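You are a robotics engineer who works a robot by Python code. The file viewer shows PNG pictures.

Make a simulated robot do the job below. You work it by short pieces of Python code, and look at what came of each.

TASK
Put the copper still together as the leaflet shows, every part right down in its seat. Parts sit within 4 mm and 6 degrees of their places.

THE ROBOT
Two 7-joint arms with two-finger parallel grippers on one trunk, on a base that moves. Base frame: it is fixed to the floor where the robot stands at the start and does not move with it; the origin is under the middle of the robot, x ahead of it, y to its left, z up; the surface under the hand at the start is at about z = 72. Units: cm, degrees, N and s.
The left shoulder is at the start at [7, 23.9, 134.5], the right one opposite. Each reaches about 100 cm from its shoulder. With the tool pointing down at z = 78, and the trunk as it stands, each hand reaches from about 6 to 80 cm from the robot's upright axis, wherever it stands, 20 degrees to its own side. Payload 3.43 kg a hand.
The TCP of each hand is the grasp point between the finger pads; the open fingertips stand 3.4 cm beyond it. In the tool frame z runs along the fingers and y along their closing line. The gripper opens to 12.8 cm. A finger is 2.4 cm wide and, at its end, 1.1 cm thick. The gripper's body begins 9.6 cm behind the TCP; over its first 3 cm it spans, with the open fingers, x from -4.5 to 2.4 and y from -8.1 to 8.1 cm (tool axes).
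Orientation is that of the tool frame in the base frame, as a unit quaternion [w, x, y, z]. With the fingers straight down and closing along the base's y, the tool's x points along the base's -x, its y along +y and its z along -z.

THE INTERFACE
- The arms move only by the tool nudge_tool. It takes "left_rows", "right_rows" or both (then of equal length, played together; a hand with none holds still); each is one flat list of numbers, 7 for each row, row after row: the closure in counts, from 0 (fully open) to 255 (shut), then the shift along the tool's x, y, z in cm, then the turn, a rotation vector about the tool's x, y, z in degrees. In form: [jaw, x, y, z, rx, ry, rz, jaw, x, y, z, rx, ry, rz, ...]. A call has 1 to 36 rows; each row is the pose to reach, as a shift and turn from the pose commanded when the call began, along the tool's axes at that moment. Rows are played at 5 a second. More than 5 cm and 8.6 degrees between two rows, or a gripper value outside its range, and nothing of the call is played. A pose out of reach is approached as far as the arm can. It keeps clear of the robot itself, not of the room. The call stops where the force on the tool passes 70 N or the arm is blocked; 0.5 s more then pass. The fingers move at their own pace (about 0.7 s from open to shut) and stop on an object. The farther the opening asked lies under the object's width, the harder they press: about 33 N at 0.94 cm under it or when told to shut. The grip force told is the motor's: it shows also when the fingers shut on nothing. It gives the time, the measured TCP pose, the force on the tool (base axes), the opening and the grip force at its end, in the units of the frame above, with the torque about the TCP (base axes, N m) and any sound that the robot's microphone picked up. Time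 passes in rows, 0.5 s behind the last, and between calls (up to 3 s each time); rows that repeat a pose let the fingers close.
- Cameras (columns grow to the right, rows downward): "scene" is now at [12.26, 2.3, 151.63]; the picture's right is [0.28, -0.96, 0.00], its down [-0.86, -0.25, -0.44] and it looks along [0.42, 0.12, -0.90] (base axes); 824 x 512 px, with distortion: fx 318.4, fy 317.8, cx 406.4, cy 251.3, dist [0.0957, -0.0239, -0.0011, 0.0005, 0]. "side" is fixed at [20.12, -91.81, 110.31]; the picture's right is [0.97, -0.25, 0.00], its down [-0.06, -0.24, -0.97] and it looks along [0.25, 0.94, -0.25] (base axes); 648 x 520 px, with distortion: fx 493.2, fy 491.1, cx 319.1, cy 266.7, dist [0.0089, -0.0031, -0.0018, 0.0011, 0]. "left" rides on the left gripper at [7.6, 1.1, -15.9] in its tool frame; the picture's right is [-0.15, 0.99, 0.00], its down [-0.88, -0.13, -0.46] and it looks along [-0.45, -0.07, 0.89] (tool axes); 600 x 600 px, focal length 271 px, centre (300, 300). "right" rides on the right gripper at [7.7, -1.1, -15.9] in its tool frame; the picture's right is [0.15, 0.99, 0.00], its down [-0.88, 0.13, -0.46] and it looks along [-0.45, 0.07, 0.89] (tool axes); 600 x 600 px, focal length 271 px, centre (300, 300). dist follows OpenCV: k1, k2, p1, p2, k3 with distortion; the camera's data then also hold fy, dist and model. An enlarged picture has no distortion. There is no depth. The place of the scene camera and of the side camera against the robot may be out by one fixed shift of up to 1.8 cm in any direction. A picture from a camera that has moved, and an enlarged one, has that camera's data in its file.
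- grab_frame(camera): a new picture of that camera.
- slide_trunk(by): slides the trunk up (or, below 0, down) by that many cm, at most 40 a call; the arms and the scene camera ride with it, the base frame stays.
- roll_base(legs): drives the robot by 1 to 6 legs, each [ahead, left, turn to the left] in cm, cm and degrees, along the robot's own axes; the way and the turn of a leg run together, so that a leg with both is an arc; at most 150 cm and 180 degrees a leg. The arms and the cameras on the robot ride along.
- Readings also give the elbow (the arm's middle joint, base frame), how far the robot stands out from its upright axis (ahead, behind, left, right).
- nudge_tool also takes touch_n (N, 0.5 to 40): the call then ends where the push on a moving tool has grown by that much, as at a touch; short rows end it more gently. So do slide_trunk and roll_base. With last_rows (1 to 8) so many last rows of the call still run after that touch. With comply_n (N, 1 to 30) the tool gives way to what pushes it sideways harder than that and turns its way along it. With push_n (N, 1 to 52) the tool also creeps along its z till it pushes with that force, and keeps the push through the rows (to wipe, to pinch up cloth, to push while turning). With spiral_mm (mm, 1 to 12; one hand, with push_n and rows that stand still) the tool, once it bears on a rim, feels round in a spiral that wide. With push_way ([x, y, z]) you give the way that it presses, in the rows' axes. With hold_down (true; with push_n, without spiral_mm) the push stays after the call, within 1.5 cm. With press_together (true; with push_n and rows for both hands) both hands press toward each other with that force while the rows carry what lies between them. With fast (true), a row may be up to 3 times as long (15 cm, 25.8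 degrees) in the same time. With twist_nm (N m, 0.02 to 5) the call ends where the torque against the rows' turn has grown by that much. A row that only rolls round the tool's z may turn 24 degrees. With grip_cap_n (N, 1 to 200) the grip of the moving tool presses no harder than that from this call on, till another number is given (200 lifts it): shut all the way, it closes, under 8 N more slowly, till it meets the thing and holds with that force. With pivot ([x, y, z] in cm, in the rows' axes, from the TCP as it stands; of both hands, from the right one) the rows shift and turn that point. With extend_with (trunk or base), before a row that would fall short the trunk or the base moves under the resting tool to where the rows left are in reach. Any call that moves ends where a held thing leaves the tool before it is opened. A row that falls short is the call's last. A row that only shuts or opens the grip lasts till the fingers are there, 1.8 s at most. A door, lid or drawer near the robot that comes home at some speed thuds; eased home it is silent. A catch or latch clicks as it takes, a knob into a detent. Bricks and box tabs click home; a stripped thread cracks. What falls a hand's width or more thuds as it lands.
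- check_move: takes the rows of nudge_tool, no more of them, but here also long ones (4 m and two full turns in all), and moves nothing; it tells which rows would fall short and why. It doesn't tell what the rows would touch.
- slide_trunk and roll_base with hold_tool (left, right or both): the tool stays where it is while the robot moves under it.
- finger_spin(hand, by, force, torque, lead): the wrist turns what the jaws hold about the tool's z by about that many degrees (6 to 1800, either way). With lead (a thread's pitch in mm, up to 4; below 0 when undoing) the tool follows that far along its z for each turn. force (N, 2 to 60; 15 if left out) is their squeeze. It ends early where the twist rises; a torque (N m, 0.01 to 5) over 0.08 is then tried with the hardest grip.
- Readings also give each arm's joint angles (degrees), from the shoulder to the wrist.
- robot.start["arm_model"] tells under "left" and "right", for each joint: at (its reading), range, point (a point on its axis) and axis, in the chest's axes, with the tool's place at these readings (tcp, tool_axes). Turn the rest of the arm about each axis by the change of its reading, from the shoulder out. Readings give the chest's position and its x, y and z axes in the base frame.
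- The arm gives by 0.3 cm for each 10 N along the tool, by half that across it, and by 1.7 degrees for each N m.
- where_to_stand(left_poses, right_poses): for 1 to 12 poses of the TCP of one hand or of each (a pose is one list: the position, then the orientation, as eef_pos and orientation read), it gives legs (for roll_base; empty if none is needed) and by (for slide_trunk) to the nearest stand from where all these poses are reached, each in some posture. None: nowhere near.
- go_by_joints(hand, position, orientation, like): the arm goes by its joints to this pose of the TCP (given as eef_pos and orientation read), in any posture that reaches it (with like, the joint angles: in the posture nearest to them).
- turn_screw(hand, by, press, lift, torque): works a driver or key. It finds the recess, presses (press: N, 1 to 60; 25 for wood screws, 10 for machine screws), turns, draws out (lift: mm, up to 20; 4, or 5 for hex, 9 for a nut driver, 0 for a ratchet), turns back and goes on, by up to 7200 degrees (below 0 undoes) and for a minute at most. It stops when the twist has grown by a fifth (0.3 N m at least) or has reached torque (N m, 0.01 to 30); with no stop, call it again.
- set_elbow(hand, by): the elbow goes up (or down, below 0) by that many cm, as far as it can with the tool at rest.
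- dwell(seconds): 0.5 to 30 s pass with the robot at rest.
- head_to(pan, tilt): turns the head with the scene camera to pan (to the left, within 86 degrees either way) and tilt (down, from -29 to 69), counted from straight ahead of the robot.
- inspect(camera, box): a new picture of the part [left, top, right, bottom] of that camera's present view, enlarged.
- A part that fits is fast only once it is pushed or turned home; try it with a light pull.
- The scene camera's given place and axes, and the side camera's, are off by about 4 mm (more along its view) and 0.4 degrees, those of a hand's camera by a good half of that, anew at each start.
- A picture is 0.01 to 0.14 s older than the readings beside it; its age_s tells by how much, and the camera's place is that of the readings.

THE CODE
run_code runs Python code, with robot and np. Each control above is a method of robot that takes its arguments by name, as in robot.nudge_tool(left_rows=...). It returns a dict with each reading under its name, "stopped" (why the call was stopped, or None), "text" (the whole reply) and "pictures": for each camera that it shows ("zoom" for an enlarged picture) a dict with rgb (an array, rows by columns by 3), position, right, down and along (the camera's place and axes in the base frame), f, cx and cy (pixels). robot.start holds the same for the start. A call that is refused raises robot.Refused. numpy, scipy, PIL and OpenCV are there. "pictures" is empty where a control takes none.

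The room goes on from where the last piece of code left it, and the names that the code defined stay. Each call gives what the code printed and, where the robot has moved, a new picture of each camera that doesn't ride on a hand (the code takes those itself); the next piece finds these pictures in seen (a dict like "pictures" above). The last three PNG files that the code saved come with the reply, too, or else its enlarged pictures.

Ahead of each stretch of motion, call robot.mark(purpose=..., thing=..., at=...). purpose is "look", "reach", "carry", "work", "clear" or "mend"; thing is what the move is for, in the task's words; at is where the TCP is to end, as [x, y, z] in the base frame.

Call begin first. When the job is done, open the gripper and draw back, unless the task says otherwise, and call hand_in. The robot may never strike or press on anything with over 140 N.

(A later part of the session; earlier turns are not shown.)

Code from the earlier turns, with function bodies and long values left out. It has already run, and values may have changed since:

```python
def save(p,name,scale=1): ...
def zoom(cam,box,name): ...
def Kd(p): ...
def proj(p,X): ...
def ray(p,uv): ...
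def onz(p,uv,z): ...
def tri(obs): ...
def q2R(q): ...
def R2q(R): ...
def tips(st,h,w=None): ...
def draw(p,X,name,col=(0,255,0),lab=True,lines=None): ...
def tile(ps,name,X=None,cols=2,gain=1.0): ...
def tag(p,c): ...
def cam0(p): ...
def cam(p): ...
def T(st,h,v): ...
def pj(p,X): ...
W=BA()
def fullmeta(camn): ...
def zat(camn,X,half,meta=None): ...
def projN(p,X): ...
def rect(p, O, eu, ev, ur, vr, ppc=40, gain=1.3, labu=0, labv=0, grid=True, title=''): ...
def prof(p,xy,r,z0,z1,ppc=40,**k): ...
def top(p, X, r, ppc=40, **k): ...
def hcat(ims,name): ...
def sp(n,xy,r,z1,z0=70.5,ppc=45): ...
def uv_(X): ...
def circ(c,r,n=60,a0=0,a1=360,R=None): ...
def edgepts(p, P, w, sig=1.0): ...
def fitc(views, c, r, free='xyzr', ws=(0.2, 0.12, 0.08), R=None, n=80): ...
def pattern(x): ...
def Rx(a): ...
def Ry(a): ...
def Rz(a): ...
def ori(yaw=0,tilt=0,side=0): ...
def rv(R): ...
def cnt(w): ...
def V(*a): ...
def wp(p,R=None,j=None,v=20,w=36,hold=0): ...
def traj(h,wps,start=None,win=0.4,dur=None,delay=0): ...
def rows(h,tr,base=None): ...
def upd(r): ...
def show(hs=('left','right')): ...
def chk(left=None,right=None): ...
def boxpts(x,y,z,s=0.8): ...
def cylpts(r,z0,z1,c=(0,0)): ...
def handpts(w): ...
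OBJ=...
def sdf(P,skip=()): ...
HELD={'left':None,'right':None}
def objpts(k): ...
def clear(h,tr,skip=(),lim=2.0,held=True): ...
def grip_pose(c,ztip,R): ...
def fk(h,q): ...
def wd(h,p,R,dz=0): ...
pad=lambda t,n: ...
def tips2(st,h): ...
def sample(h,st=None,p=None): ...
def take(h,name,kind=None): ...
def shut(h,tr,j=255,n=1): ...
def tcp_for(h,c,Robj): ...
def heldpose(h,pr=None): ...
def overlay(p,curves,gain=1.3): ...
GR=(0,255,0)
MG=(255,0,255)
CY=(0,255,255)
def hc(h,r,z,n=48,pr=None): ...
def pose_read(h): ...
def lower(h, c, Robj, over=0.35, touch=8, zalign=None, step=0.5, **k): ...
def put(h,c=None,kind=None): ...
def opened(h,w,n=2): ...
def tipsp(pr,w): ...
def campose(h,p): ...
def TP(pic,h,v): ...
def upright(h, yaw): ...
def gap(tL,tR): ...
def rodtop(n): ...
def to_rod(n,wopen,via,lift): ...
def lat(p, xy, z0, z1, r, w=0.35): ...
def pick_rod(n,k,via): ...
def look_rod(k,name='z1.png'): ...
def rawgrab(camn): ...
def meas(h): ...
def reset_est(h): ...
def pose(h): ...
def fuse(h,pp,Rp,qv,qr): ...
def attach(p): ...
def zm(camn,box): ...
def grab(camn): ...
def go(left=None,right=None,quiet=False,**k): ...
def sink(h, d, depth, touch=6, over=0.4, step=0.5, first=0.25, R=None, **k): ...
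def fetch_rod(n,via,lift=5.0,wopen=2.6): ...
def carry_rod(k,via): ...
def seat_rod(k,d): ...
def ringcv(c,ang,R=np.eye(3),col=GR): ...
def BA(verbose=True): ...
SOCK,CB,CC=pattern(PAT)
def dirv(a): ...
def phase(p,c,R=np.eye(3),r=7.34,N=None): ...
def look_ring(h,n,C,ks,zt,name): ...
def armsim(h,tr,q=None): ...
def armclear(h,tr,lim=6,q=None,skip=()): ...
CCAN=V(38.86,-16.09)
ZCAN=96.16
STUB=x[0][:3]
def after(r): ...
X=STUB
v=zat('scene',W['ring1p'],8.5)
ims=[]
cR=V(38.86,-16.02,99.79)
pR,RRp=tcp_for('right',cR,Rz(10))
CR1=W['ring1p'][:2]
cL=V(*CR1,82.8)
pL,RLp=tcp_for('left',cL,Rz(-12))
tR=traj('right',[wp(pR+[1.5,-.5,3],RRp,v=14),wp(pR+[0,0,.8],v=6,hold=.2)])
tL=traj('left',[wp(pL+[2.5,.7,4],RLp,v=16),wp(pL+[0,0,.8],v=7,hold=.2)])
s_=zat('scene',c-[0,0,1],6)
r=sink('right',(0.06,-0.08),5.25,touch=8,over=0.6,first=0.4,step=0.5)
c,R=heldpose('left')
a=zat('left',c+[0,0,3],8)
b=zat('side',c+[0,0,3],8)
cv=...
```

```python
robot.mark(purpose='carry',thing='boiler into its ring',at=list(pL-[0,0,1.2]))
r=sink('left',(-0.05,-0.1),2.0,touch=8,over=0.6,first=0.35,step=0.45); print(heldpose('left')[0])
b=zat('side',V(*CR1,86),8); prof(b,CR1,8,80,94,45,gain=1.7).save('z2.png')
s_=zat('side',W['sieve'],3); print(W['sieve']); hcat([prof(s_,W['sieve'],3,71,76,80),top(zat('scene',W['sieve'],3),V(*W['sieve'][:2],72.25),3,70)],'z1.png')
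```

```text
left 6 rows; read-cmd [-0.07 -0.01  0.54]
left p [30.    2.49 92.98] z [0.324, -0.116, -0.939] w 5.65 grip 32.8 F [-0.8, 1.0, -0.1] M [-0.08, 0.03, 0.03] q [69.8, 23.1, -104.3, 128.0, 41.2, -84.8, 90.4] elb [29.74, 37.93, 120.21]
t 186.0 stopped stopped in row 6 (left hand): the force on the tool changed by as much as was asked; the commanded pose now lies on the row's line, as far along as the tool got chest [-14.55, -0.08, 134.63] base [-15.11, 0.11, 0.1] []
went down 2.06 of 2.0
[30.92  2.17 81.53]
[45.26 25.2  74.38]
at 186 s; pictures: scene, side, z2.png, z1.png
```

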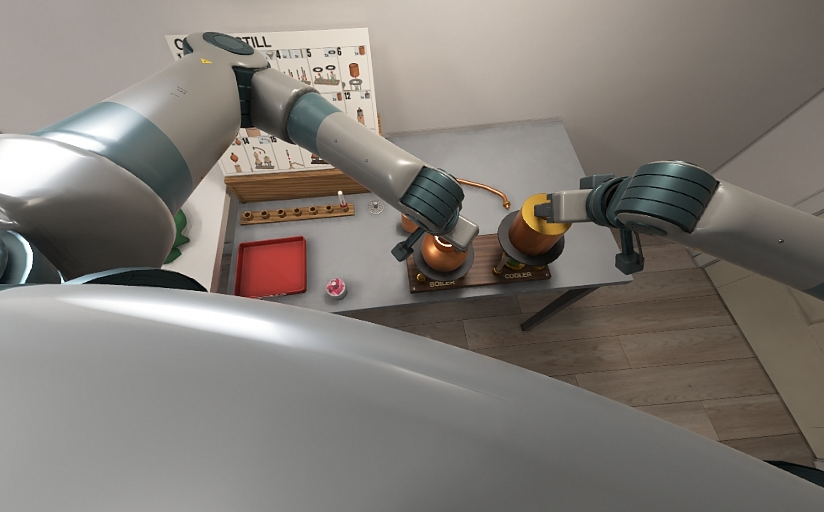

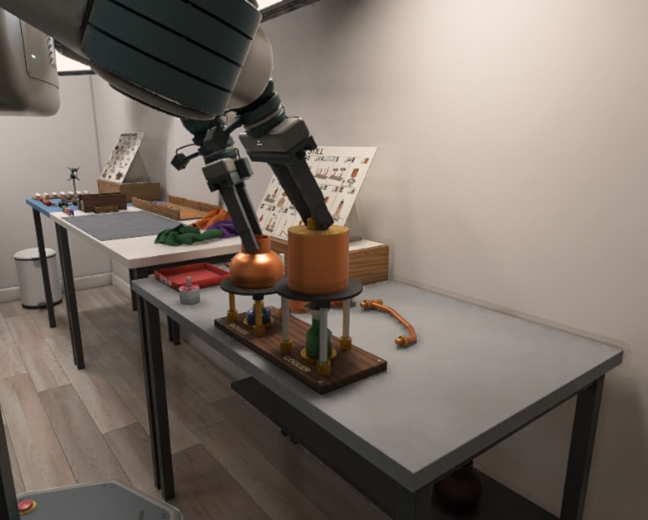

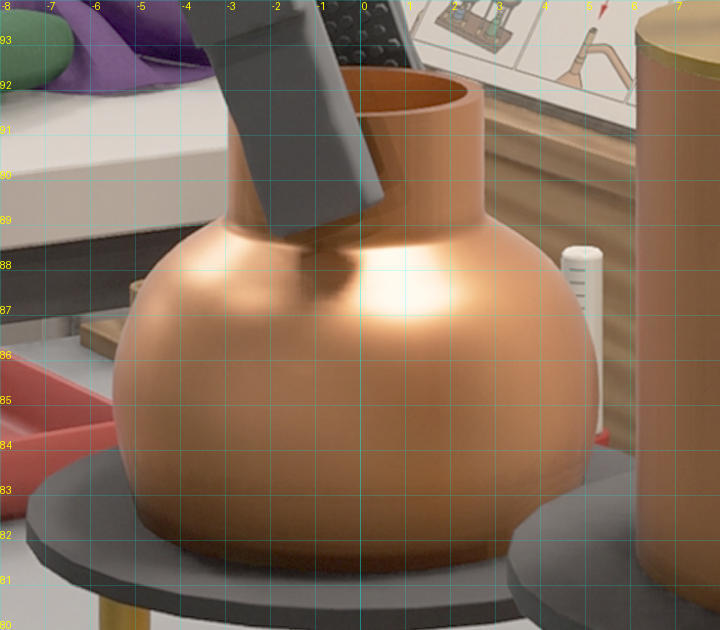

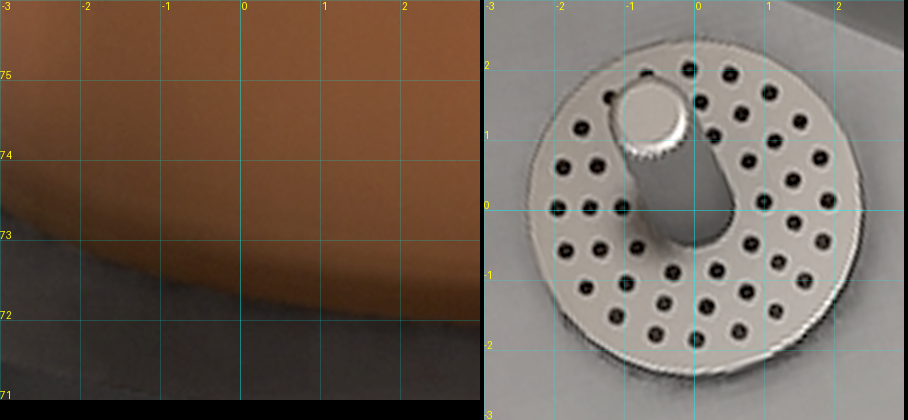

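```python
put('left',V(30.96,2.2,81.55)); put('right',V(38.86,-16.08,95.36))
RL=ori(-10); gL=grip_pose(W['sieve'],72.75,RL)
p0,_=pose('left'); q0,_=pose('right'); t0=opened('left',7.2,2); u0=opened('right',5.2,2)
tL=t0+traj('left',[wp(p0+[-.8,.3,5.2],v=12),wp(V(37,16,96),ori(-14,8),cnt(4)),wp(gL+[-1,-1.5,9],RL,cnt(3)),wp(gL+[0,0,3],v=12),wp(gL,j=cnt(2.6),v=7,hold=.15)],start=t0[-1])
tR=u0+traj('right',[wp(q0+[-.5,-.4,5.5],v=12),wp(V(44,-28,106),ori(0,18)),wp(V(53,-41,96),ori(-45,0),cnt(3))],start=u0[-1])
clear('left',tL); clear('right',tR); armclear('left',tL); armclear('right',tR); print(min(wd('right',p,R) for p,R,j in tR),min(wd('left',p,R) for p,R,j in tL),min(gap(tL,tR))); tL=shut('left',tL,n=2); r=chk(tL,tR); assert 'short' not in r['text']
robot.mark(purpose='reach',thing='sieve',at=list(gL)); go(tL,tR)
take('left','sieve'); HELD['left']['p'][1]=0
c,R=heldpose('left'); a=zat('left',c,3.5); x=fitc([a],c+[0,0,.25],2.38,'xy',ws=(.25,.12,.06)); print(x,x[0][:3]-c); overlay(a,[(hc('left',2.38,.25),GR)]).save('z1.png')
X=V(30.96,2.2,91.97); vs=[zat('side',X,4),zat('scene',X,4)]; x2=fitc(vs,X,2.83,'xyz',ws=(.15,.1,.06)); print(x2,fitc(vs,x2[0][:3],2.48,'xyzr',ws=(.1,.06))); NECK=x2[0][:3]
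hcat([top(v,NECK,3.5,60) for v in vs],'z2.png')
X=V(*CC,97); prof(zat('side',X,6),CC,6,93,102,60).save('z3.png')
```

```text
left clear: [((0.22, 1), ('hand', 'boiler')), ((0.45, 19), ('hand', 'sieve')), ((0.75, 19), ('hand', 'table')), ((1.49, 19), ('hand', 'leaflet'))]
right clear: [((0.06, 0), ('hand', 'lid')), ((0.34, 0), ('hand', 'can')), ((1.29, 4), ('hand', 'coil'))]
left arm: [] end q [  64.   34. -103.   78.   72.  -59.   41.] elbow [ 25.   45.3 118. ]
right arm: [] end q [  63.   46.  -66.   75. -109.   89. -109.] elbow [ 21.3 -52.8 121.3]
35.54145566097901 38.237689097983626 9.0
22 rows: every row is in reach
left 22 rows; read-cmd [0.16 0.11 0.05]
right 22 rows; read-cmd [-0.07  0.04  0.08]
left p [45.39 25.3  76.19] z [-0.003, 0.001, -1.0] w 1.03 grip 33.1 F [-0.2, -0.2, -0.7] M [0.04, 0.03, -0.02] q [64.3, 34.7, -103.1, 79.1, 72.0, -59.8, 41.6] elb [25.14, 45.74, 117.65]
right p [ 52.93 -40.96  96.07] z [-0.001, 0.0, -1.0] w 3.1 grip 0.1 F [0.3, -0.3, 0.3] M [0.0, -0.01, -0.02] q [63.1, 46.5, -66.1, 76.1, -108.5, 89.0, -109.1] elb [21.14, -52.97, 121.68]
t 191.2 stopped None chest [-14.36, -0.19, 134.6] base [-15.11, 0.1, 0.1] []
sieve in tool [ 0.11 -0.12  4.19] w 1.03
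(array([45.36, 25.3 , 72.25,  2.38]), 0.59, 58) [ 0.08 -0.02  0.25]
(array([30.96,  2.21, 92.01,  2.83]), 0.4, 137) (array([30.96,  2.21, 92.01,  2.48]), 0.18, 159)
at 191 s; pictures: scene, side, z1.png, z2.png, z3.png
```

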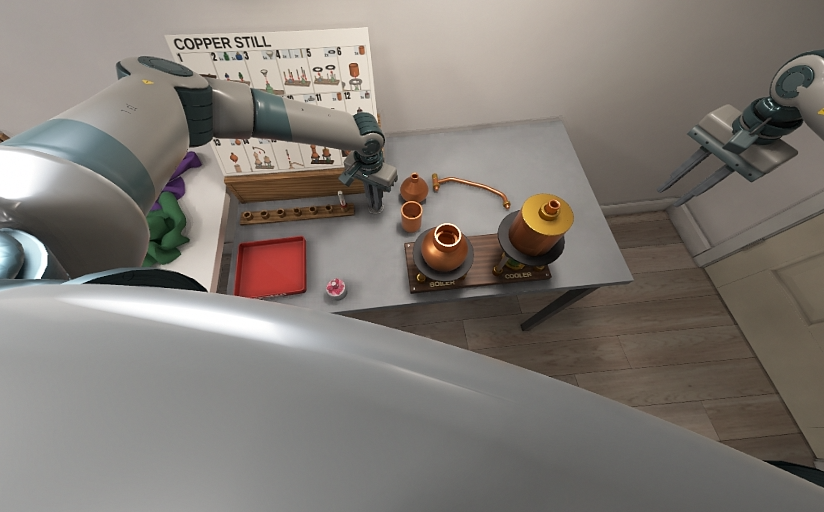

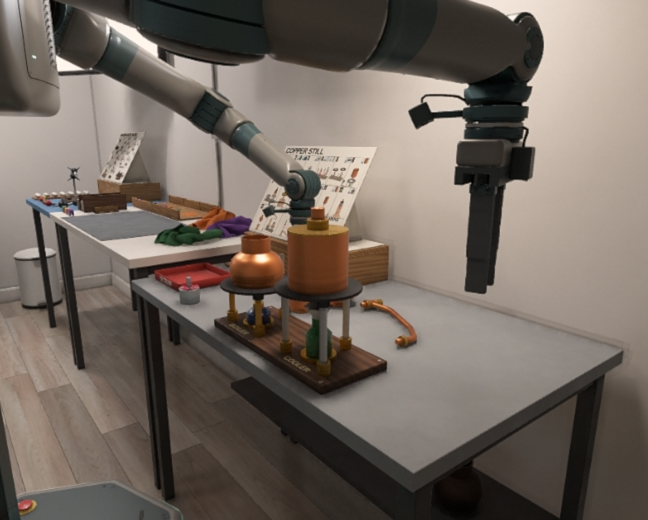

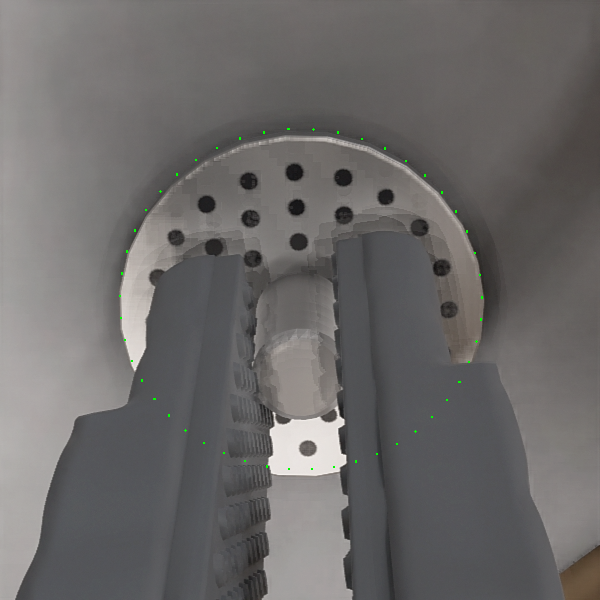

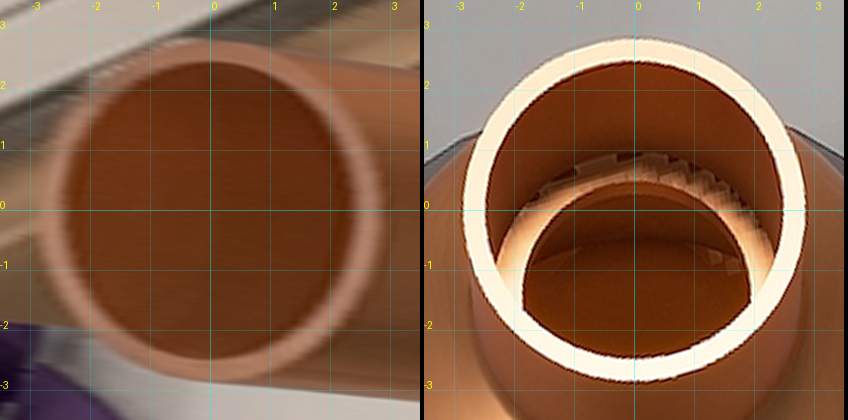

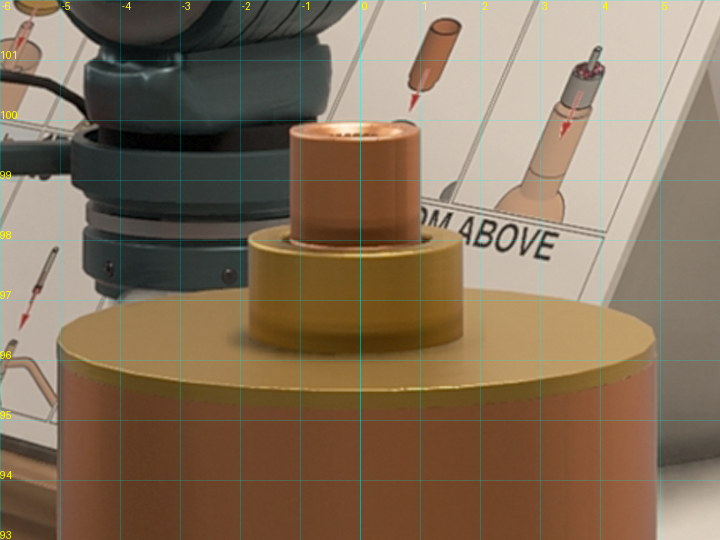

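```python
def inhand(h,X,z):
    # set the held thing's place from a measured point X at height z on its axis
    p,R=pose(h); H=HELD[h]; H['p']=R.T@(X-p)-H['R'][:,2]*z; print(H['p'])
inhand('left',x[0][:3],.25)
def carry_to(h,top_,yaw,via,gap_=0.8,lift=5,skip=()):
    pP,RP=tcp_for(h,top_,Rz(yaw)); p0,_=pose(h); dz=pP[2]-top_[2]
    t=traj(h,[wp(p0+[0,0,lift],v=11)]+[wp(V(x,y,z+dz),RP if i==len(via)-1 else None,v=19) for i,(x,y,z) in enumerate(via)]+[wp(pP+[0,0,gap_+2.8],RP,v=15),wp(pP+[0,0,gap_],v=7,hold=.2)])
    clear(h,t,skip=skip); armclear(h,t); print('wrist',round(min(wd(h,p,R) for p,R,j in t),1)); r=chk(**{h:t}); assert 'short' not in r['text']
    robot.mark(purpose='carry',thing=HELD[h]['name']+' to its seat',at=list(pP)); go(**{h:t}); c,R=heldpose(h); print('offset',c-top_,R[:,2]); return c
def look_fit(h,top_,rh,zh,rs,half=4.5,extra=()):
    c,R=heldpose(h); a=zat(h,top_+[0,0,1.5],half); b=zat('side',top_+[0,0,1.5],half+1); s_=zat('scene',top_+[0,0,1],half)
    cv=[(hc(h,r_,z_,64),GR) for r_,z_ in zip(rh,zh)]+[(circ(top_,r_,64),MG) for r_ in rs]
    hcat([overlay(a,cv),overlay(b,cv)],'z1.png'); overlay(s_,cv).save('z2.png'); prof(b,top_[:2],half,top_[2]-2.5,top_[2]+5,80).save('z3.png'); return a,b,s_
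c=carry_to('left',NECK,0,[(41,21,84),(34,9,96)],lift=4)
a,b,s_=look_fit('left',NECK,[2.38],[.25],[2.83,2.48])
```

```text
[ 0.03 -0.    4.19]
left clear: [((0.3, 0), ('held', 'table')), ((0.86, 16), ('held', 'boiler')), ((1.09, 0), ('hand', 'table')), ((1.48, 0), ('hand', 'leaflet')), ((1.65, 16), ('hand', 'boiler'))]
left arm: [] end q [ 78.  21. -99. 116.  74. -83.  87.] elbow [ 32.3  35.6 125.4]
wrist 45.6
17 rows: every row is in reach
left 17 rows; read-cmd [-0.1  -0.16  0.04]
left p [30.92  2.07 97.03] z [-0.001, -0.0, -1.0] w 1.03 grip 32.5 F [0.4, -0.2, -0.3] M [0.02, 0.02, 0.01] q [77.5, 20.1, -98.5, 116.8, 73.5, -84.0, 88.3] elb [32.25, 35.68, 125.4]
t 194.8 stopped None chest [-14.45, -0.15, 134.57] base [-15.11, 0.11, 0.1] []
offset [-0.08 -0.13  0.83] [-0.  0.  1.]
at 195 s; pictures: scene, side, z1.png, z2.png, z3.png
```

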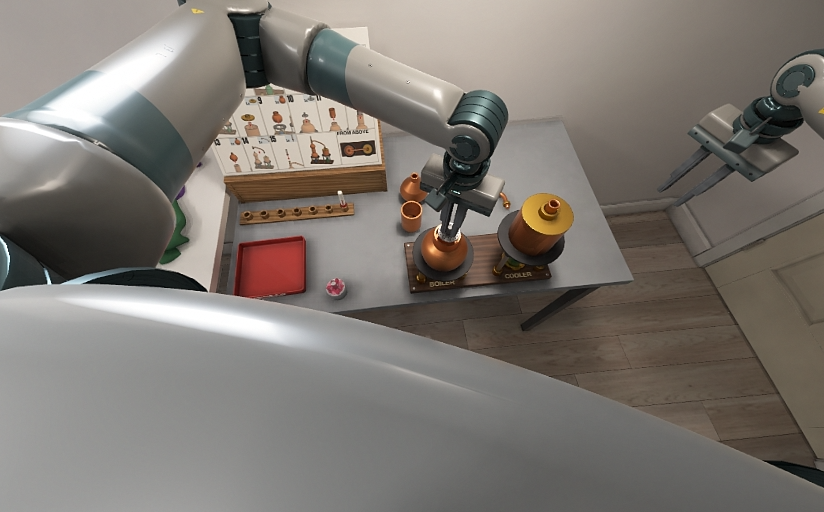

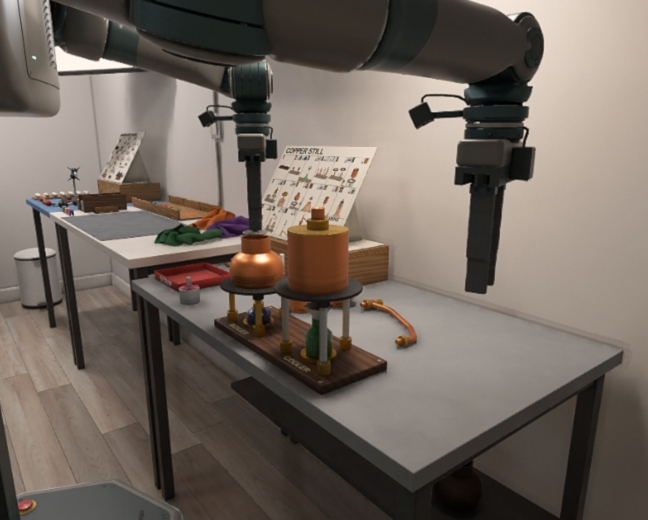

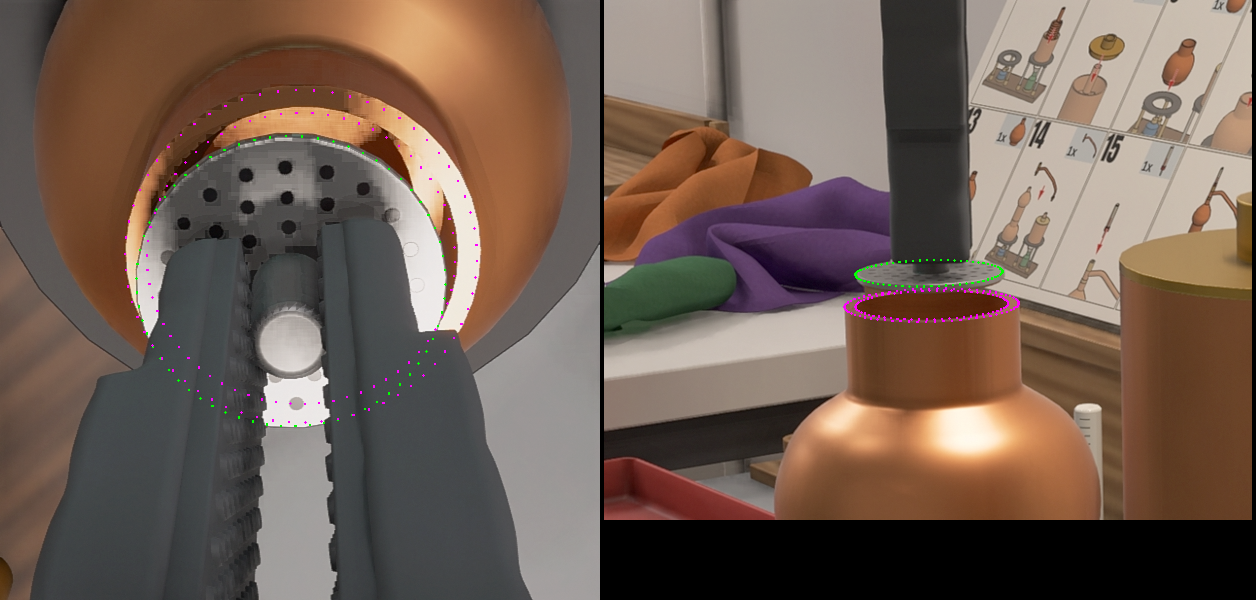

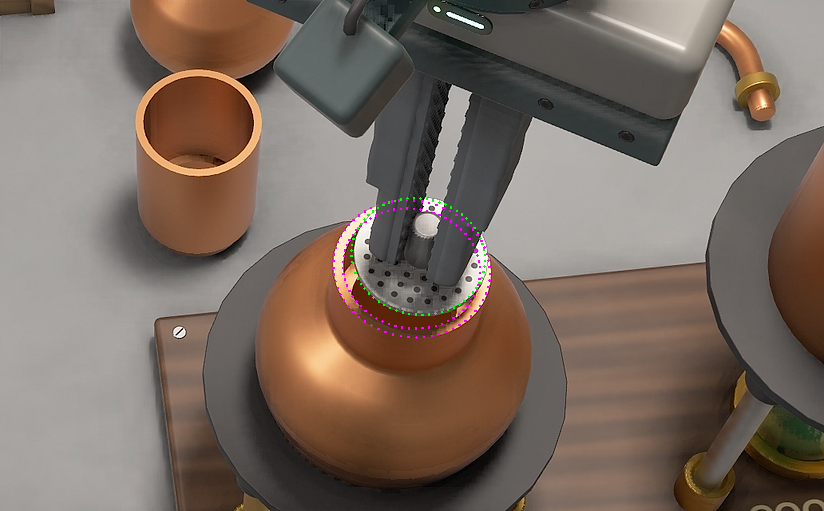

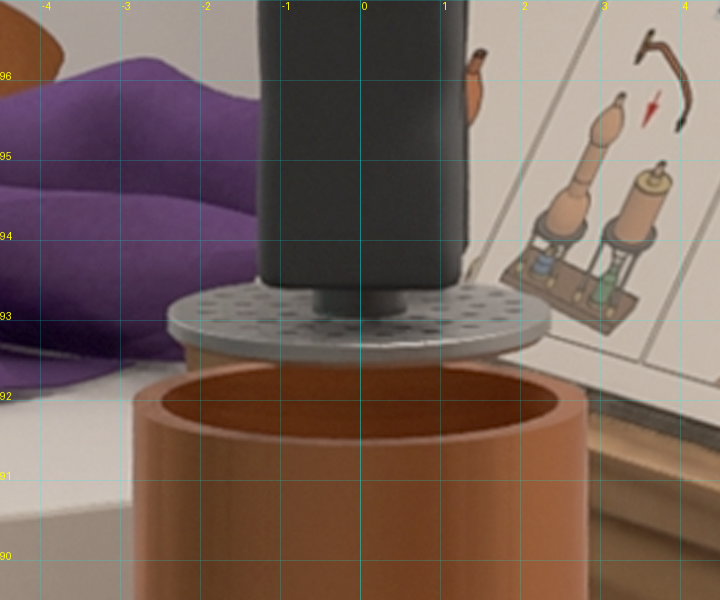

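```python
robot.mark(purpose='carry',thing='sieve into the boiler neck',at=list(pose('left')[0]-[0,0,3.4]))
r=sink('left',(0.03,0.16),3.45,touch=6,over=0.8,first=0.3,step=0.45); c,R=heldpose('left'); print(c-NECK)
a=zat('left',NECK,4); s_=zat('scene',NECK,4); hcat([overlay(a,[]),overlay(s_,[])],'z1.png')
```

```text
left 10 rows; read-cmd [-0.   -0.08  0.82]
left p [30.94  2.18 93.6 ] z [-0.001, 0.0, -1.0] w 1.03 grip 33.4 F [-0.5, 0.9, -0.2] M [-0.01, -0.04, -0.04] q [74.4, 20.1, -100.2, 114.9, 69.8, -82.4, 87.2] elb [31.63, 35.78, 122.69]
t 197.4 stopped stopped in row 10 (left hand): the force on the tool changed by as much as was asked; the commanded pose now lies on the row's line, as far along as the tool got chest [-14.43, -0.15, 134.56] base [-15.11, 0.11, 0.1] []
went down 3.43 of 3.45
[-0.05 -0.02 -2.6 ]
at 197 s; pictures: scene, side, z1.png
```

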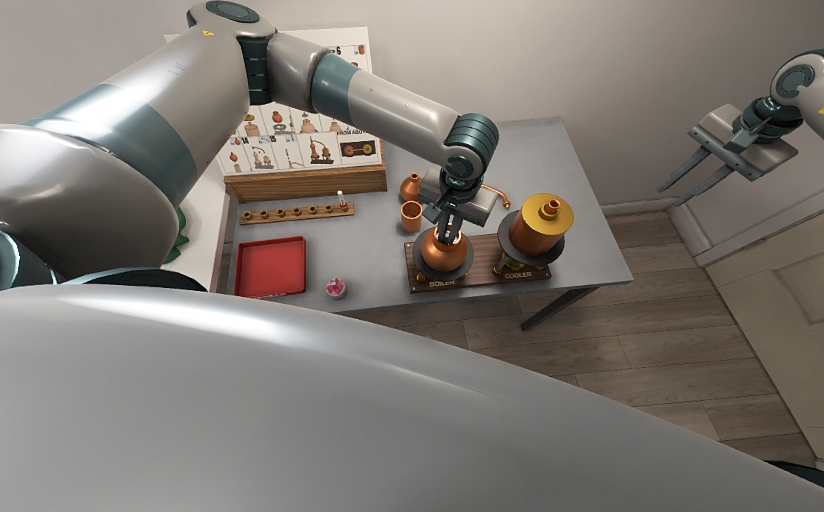

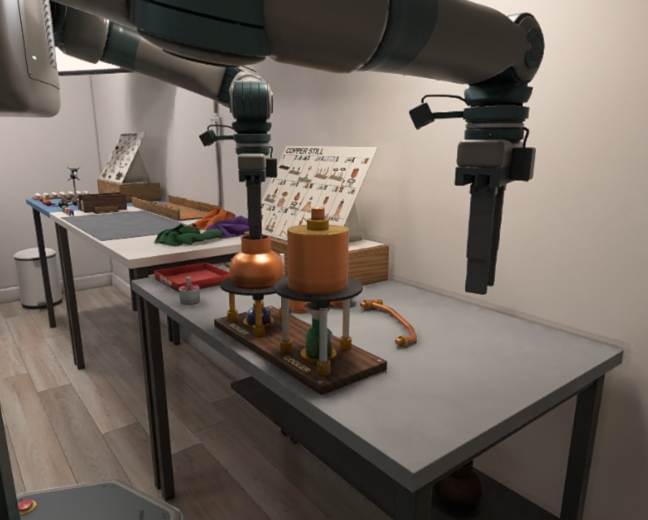

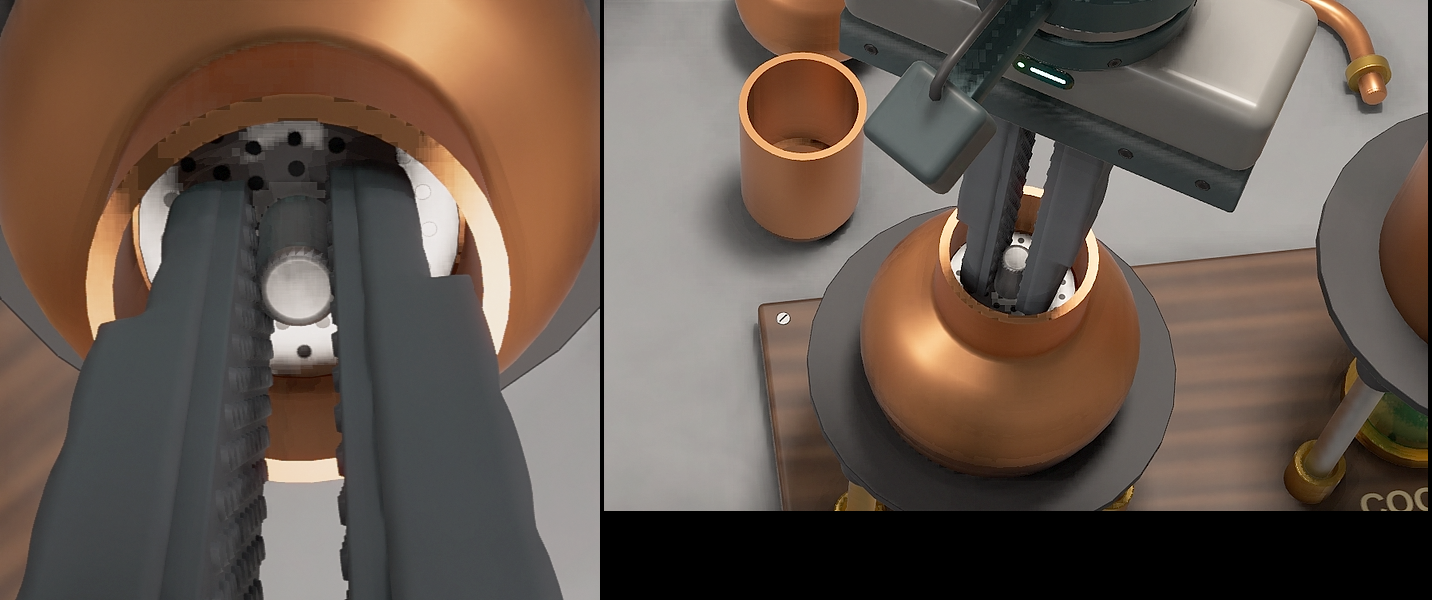

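```python
put('left',NECK-[0,0,2.6])
RL=ori(-10); gL=grip_pose(W['column'],76.8,RL)
p0,_=pose('left'); t0=opened('left',1.7,2)
tL=t0+traj('left',[wp(p0+[0,0,4.2],v=9),wp(p0+[1,1,6],v=12),wp(V(40,11.5,96),RL,cnt(7.4),v=16),wp(gL+[0,0,7],v=18),wp(gL+[0,0,2.5],v=12),wp(gL,j=cnt(7.0),v=8,hold=.15)],start=t0[-1])
clear('left',tL); armclear('left',tL); print([(np.round(p-p0,2).tolist(),round(12.8*(1-j/255),1)) for p,R,j in tL[:9]]); tL=shut('left',tL,n=2); r=chk(tL); assert 'short' not in r['text']
robot.mark(purpose='reach',thing='column',at=list(gL)); go(tL)
take('left','column'); HELD['left']['p'][1]=0
c,R=heldpose('left'); a=zat('left',c+[0,0,8.2],4); x=fitc([a],c+[0,0,8.25],2.83,'xy',ws=(.2,.12,.06)); x1=fitc([a],x[0][:3],2.48,'xyz',ws=(.12,.06)); print(x,x1,x[0][:3]-c); 
s_=zat('scene',NECK,4); hcat([overlay(a,[(hc('left',2.83,8.25),GR)]),overlay(s_,[(circ(NECK-[0,0,.2],.55,20),GR),(circ(NECK-[0,0,2.35],2.38,50),GR)])],'z1.png')
```

```text
left clear: [((-1.3, 2), ('hand', 'boiler')), ((0.23, 3), ('hand', 'sieve')), ((0.67, 17), ('hand', 'column'))]
left arm: [] end q [  66.   27. -102.   88.   68.  -67.   58.] elbow [ 27.9  40.4 118.1]
[([0.0, 0.0, 0.0], 1.7), ([0.0, 0.0, 0.0], 1.7), ([0.0, 0.0, 0.49], 1.7), ([0.0, 0.0, 1.78], 1.7), ([0.13, 0.13, 3.57], 1.7), ([0.87, 0.88, 5.0], 1.9), ([2.47, 2.52, 5.24], 2.8), ([4.52, 4.64, 4.42], 4.2), ([6.62, 6.81, 3.48], 5.7)]
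20 rows: every row is in reach
left 20 rows; read-cmd [ 0.07  0.11 -0.05]
left p [42.37 13.41 80.17] z [-0.002, 0.0, -1.0] w 5.64 grip 32.6 F [0.2, -0.6, 0.1] M [-0.01, -0.03, 0.0] q [66.3, 27.3, -102.4, 88.7, 67.7, -67.4, 58.2] elb [27.59, 40.69, 118.26]
t 202.2 stopped None chest [-14.43, -0.12, 134.61] base [-15.11, 0.11, 0.1] []
column in tool [ 0.02 -0.09  8.17] w 5.64
(array([42.19, 13.45, 80.25,  2.83]), 0.5, 79) (array([42.17, 13.46, 80.29,  2.48]), 0.23, 77) [-0.14  0.04  8.25]
at 202 s; pictures: scene, side, z1.png
```

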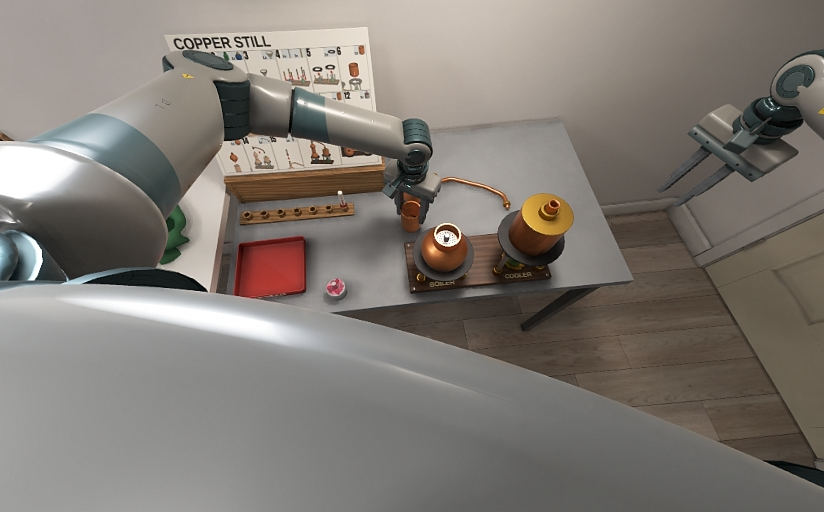

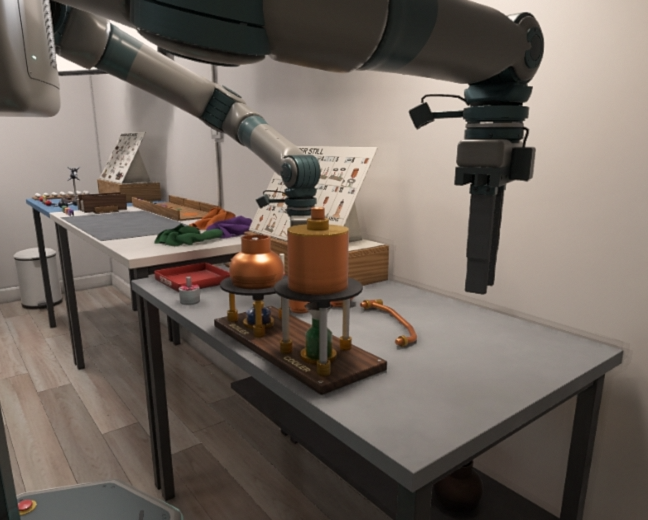

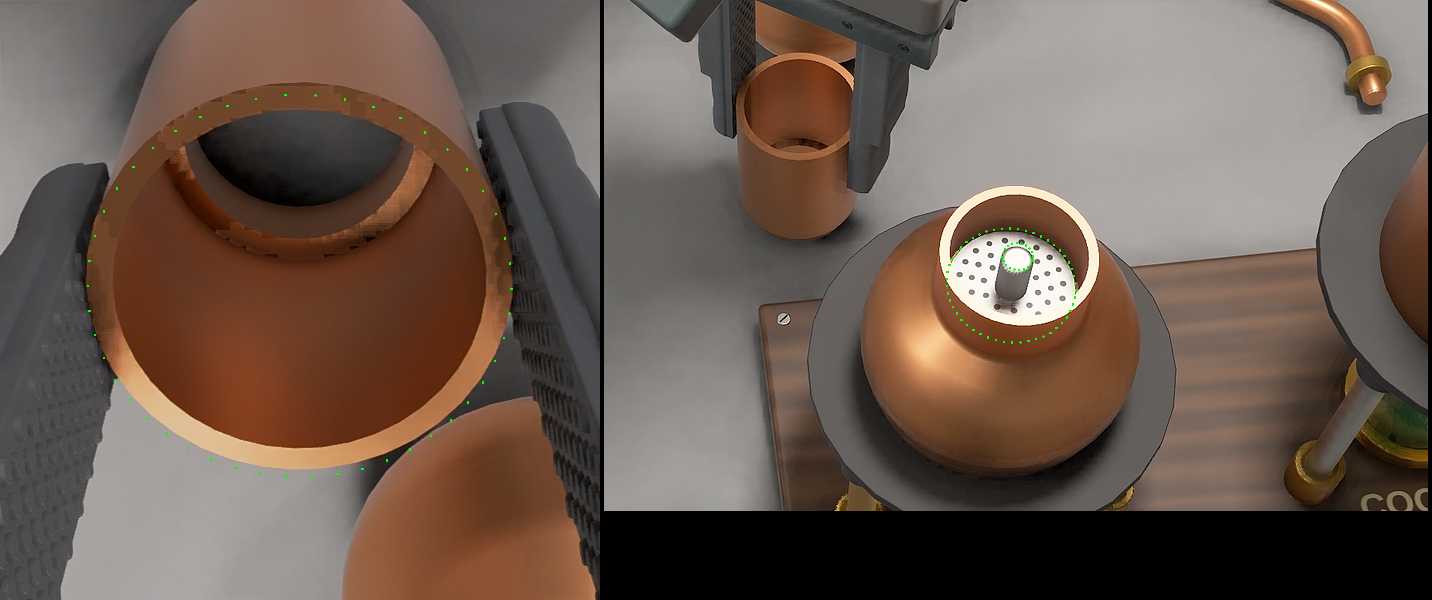

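```python
inhand('left',(x[0][:3]+x1[0][:3])/2,8.25)
c,R=heldpose('left')
for uv in[(315,259),(315,237),(305,206)]:
    o,v=ray(a,uv); out=[]
    for rr in(2.48,2.1):
        A_=v[0]**2+v[1]**2; B_=2*((o[:2]-c[:2])@v[:2]); C_=((o[:2]-c[:2])**2).sum()-rr**2; t=(-B_+np.sqrt(B_**2-4*A_*C_))/(2*A_); out.append(round(float((o+t*v)[2]-c[2]),2))
    print(uv,out)
c=carry_to('left',NECK,0,[(41,12.5,88),(34.5,5.5,96)],lift=6)
a,b,s_=look_fit('left',NECK,[2.83,2.83,2.42],[8.25,1.0,0],[2.83,2.48],half=4.5)
```

```text
[0.18 0.02 8.15]
(315, 259) [1.76, 2.61]
(315, 237) [0.73, 1.62]
(305, 206) [-0.88, 0.06]
left clear: [((0.31, 0), ('held', 'table')), ((0.86, 15), ('held', 'boiler'))]
left arm: [] end q [ 81.  21. -96. 118.  78. -86.  88.] elbow [ 32.7  35.8 127.8]
wrist 45.4
16 rows: every row is in reach
left 16 rows; read-cmd [-0.06  0.04 -0.05]
left p [ 31.11   2.18 100.92] z [-0.003, 0.0, -1.0] w 5.64 grip 32.7 F [-0.2, -0.1, -1.7] M [-0.03, 0.0, -0.03] q [81.4, 20.5, -96.1, 118.7, 78.4, -86.0, 89.0] elb [32.84, 36.0, 128.07]
t 205.8 stopped None chest [-14.44, -0.32, 134.36] base [-15.11, 0.11, 0.1] []
offset [-0.06  0.02  0.76] [0. 0. 1.]
at 206 s; pictures: scene, side, z1.png, z2.png, z3.png
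```

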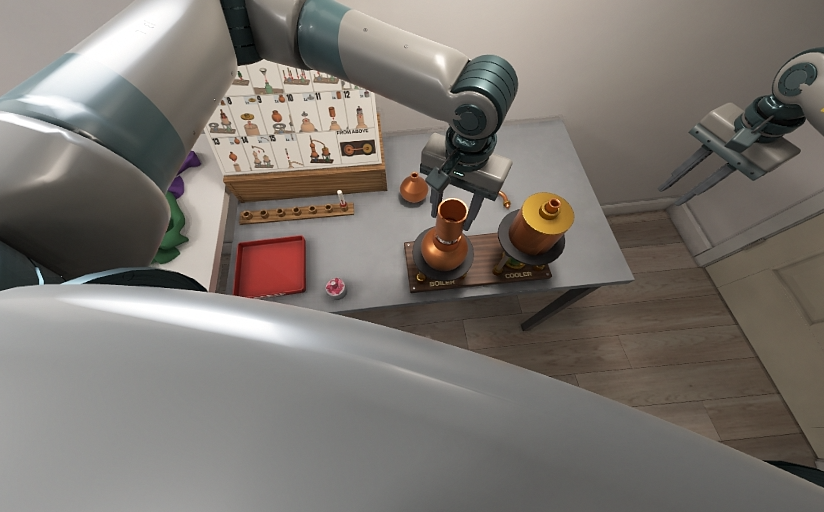

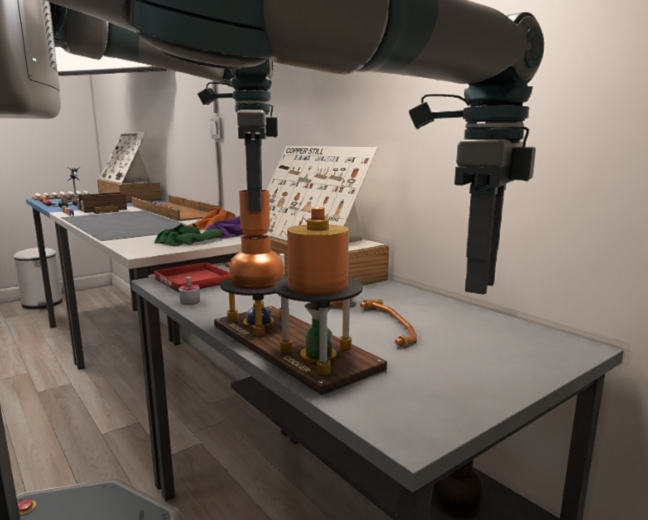

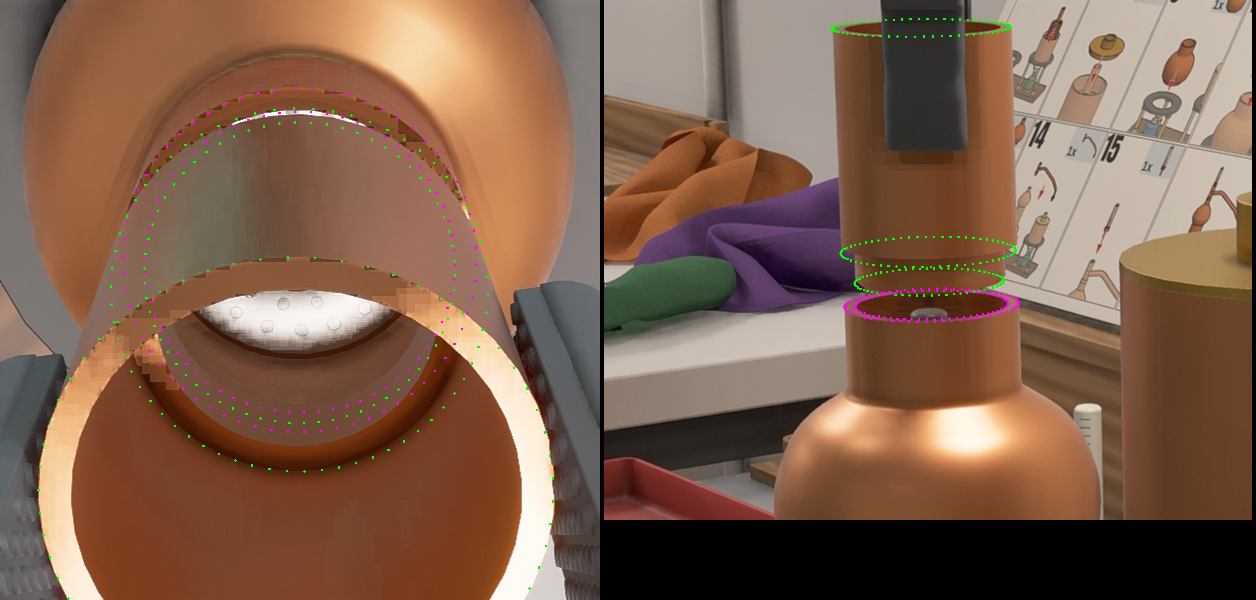

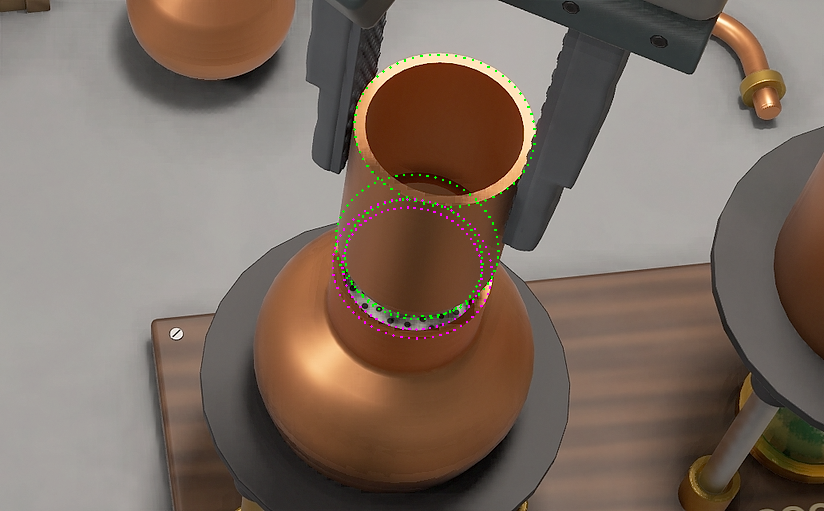

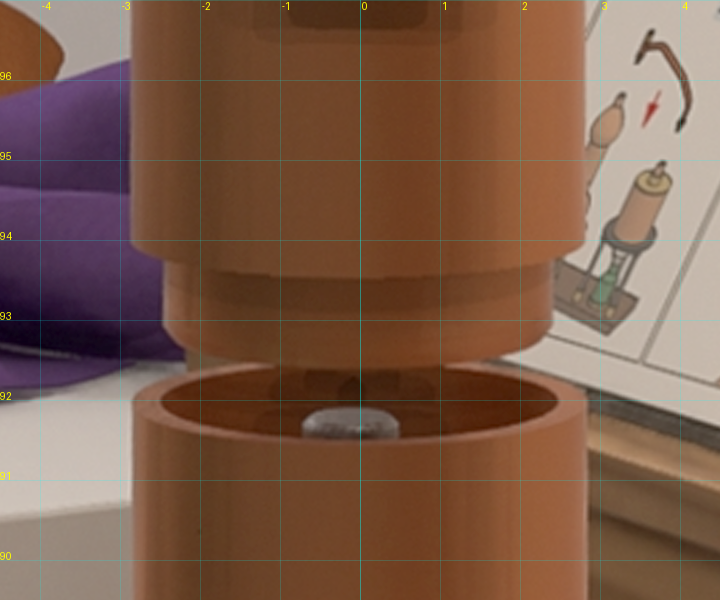

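```python
robot.mark(purpose='carry',thing='column into the boiler neck',at=list(pose('left')[0]-[0,0,2]))
r=sink('left',(0.035,-0.01),2.0,touch=8,over=0.6,first=0.3,step=0.45); c,R=heldpose('left'); print(c-NECK)
b=zat('side',NECK+[0,0,3],6); prof(b,NECK[:2],4.5,89,100.5,60).save('z3.png')
v=zat('scene',W['basket'],4); print(W['basket'],fitc([v],V(*W['basket'][:2],75.6),2.35,'xy',ws=(.2,.1,.06))); b2=zat('side',W['basket'],4); print(lat(b2,W['basket'][:2],72.6,74.8,2.35)[:3],lat(b2,W['basket'][:2],76.8,77.8,.6)[:3]); hcat([top(v,V(*W['basket'][:2],75.6),3.2,70),prof(b2,W['basket'],3,71,79,56)],'z1.png')
```

```text
left 6 rows; read-cmd [0.14 0.05 0.56]
left p [31.21  2.2  98.88] z [-0.003, 0.0, -1.0] w 5.63 grip 33.1 F [-0.2, 0.2, 0.0] M [0.02, 0.02, 0.04] q [79.5, 20.4, -97.1, 117.6, 76.2, -85.2, 88.4] elb [32.47, 36.02, 126.39]
t 207.8 stopped stopped in row 6 (left hand): the force on the tool changed by as much as was asked; the commanded pose now lies on the row's line, as far along as the tool got chest [-14.44, -0.31, 134.35] base [-15.11, 0.11, 0.1] []
went down 2.04 of 2.0
[ 0.05  0.05 -1.28]
[17.46 26.13 78.29] (array([17.39, 26.03, 75.6 ,  2.35]), 0.25, 77)
(np.float64(-0.02), 2.38, np.float64(1.192)) (np.float64(-0.025), 0.585, np.float64(0.949))
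at 208 s; pictures: scene, side, z3.png, z1.png
```

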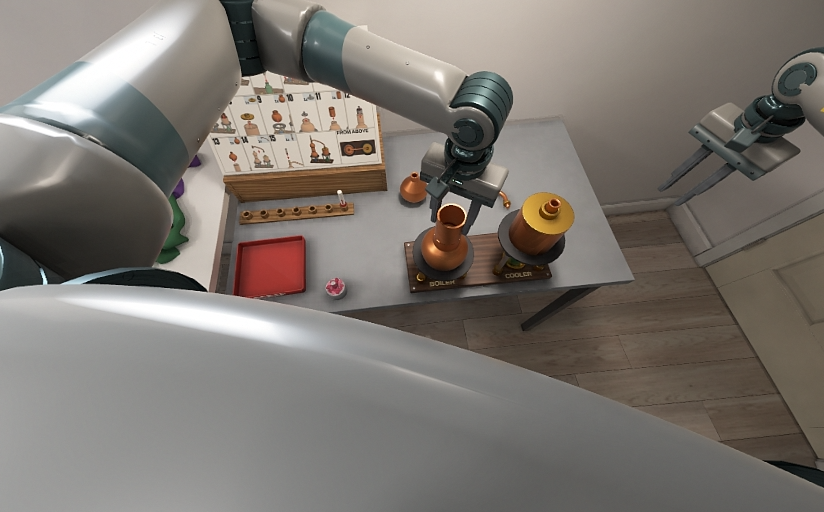

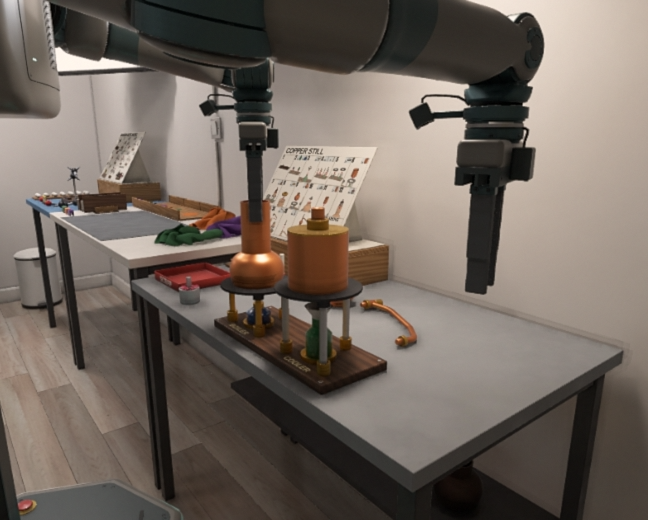

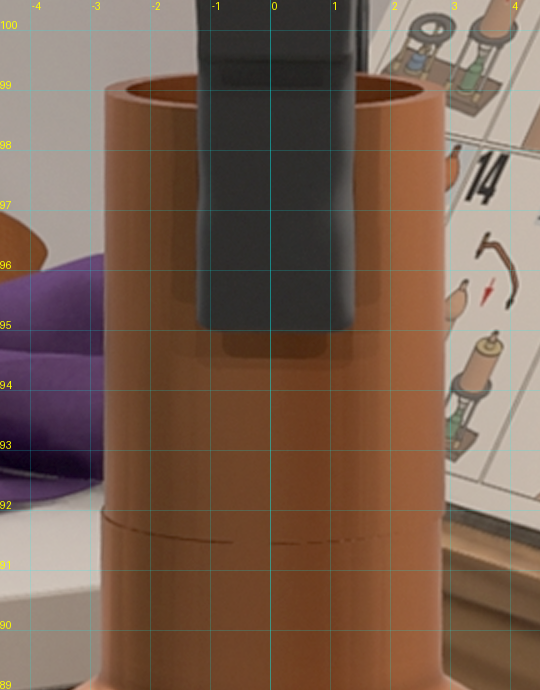

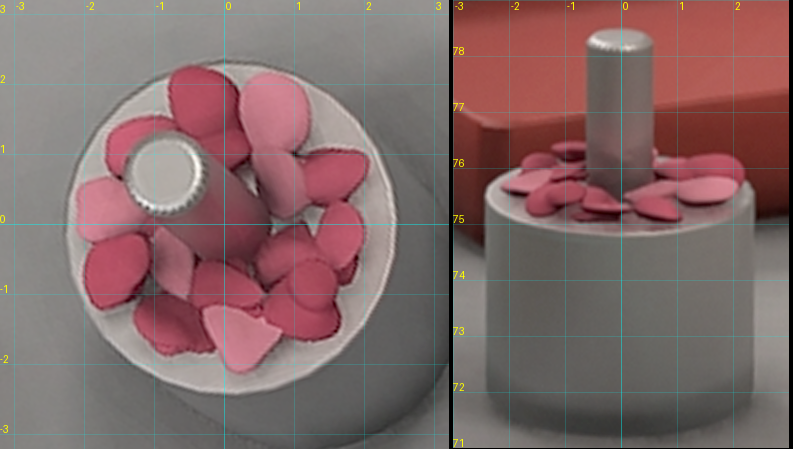

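```python
put('left',V(31.0,2.23,90.76)); OBJ['basket'][1][:2]=(17.43,26.07)
RL=ori(-10); gL=grip_pose(OBJ['basket'][1],76.4,RL)
p0,_=pose('left'); t0=opened('left',7.2,2)
tL=t0+traj('left',[wp(p0+[0,0,5.8],v=12),wp(V(27,12,102.5),RL,cnt(5),v=16),wp(gL+[2,-2,11],j=cnt(3)),wp(gL+[0,0,6]),wp(gL+[0,0,2.5],v=12),wp(gL,j=cnt(2.6),v=8,hold=.15)],start=t0[-1])
clear('left',tL); armclear('left',tL); print(min(wd('left',p,R) for p,R,j in tL)); tL=shut('left',tL,n=2); r=chk(tL); assert 'short' not in r['text']
robot.mark(purpose='reach',thing='petal basket',at=list(gL)); go(tL)
take('left','basket'); HELD['left']['p'][1]=0
c,R=heldpose('left'); a=zat('left',c+[0,0,3.6],4); x=fitc([(a,100,260)],c+[0,0,3.6],2.37,'xy',ws=(.2,.12,.06)); print(x,x[0][:3]-c)
b2=zat('side',c+[0,0,4],4); print(lat(b2,c[:2],72.6,74.8,2.37)[:3])
X=V(31,2.23,99.0); vs=[zat('side',X,4),zat('scene',X,4)]; x2=fitc(vs,X,2.83,'xyz',ws=(.15,.1,.06)); x3=fitc(vs,x2[0][:3],2.48,'xyz',ws=(.1,.06)); print(x2,x3); COLT=(x2[0][:3]+x3[0][:3])/2
cv=[(hc('left',2.37,3.6),GR),(hc('left',2.37,0),GR)]; hcat([overlay(a,cv),overlay(b2,cv)],'z1.png')
```

```text
left clear: [((0.6, 19), ('hand', 'basket')), ((0.62, 4), ('hand', 'column'))]
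left arm: [] end q [  57.   54. -113.  128.   41.  -68.   79.] elbow [ 14.6  56.3 118.4]
33.90153596011
22 rows: every row is in reach
left 22 rows; read-cmd [ 0.08  0.04 -0.07]
left p [17.49 26.1  79.74] z [0.002, 0.002, -1.0] w 1.04 grip 32.7 F [0.0, 0.9, 0.5] M [0.0, -0.01, 0.05] q [57.3, 53.2, -113.2, 128.9, 39.9, -68.7, 80.1] elb [14.99, 56.47, 118.14]
t 213.2 stopped None chest [-14.5, -0.01, 134.31] base [-15.11, 0.11, 0.1] []
basket in tool [ 0.07 -0.06  7.74] w 1.04
(array([17.49, 26.15, 75.6 ,  2.37]), 0.62, 79) [0.05 0.02 3.6 ]
(np.float64(-0.005), 2.385, np.float64(1.38))
(array([31.03,  2.22, 99.01,  2.83]), 0.36, 124) (array([31.03,  2.22, 99.01,  2.48]), 0.27, 159)
at 213 s; pictures: scene, side, z1.png
```

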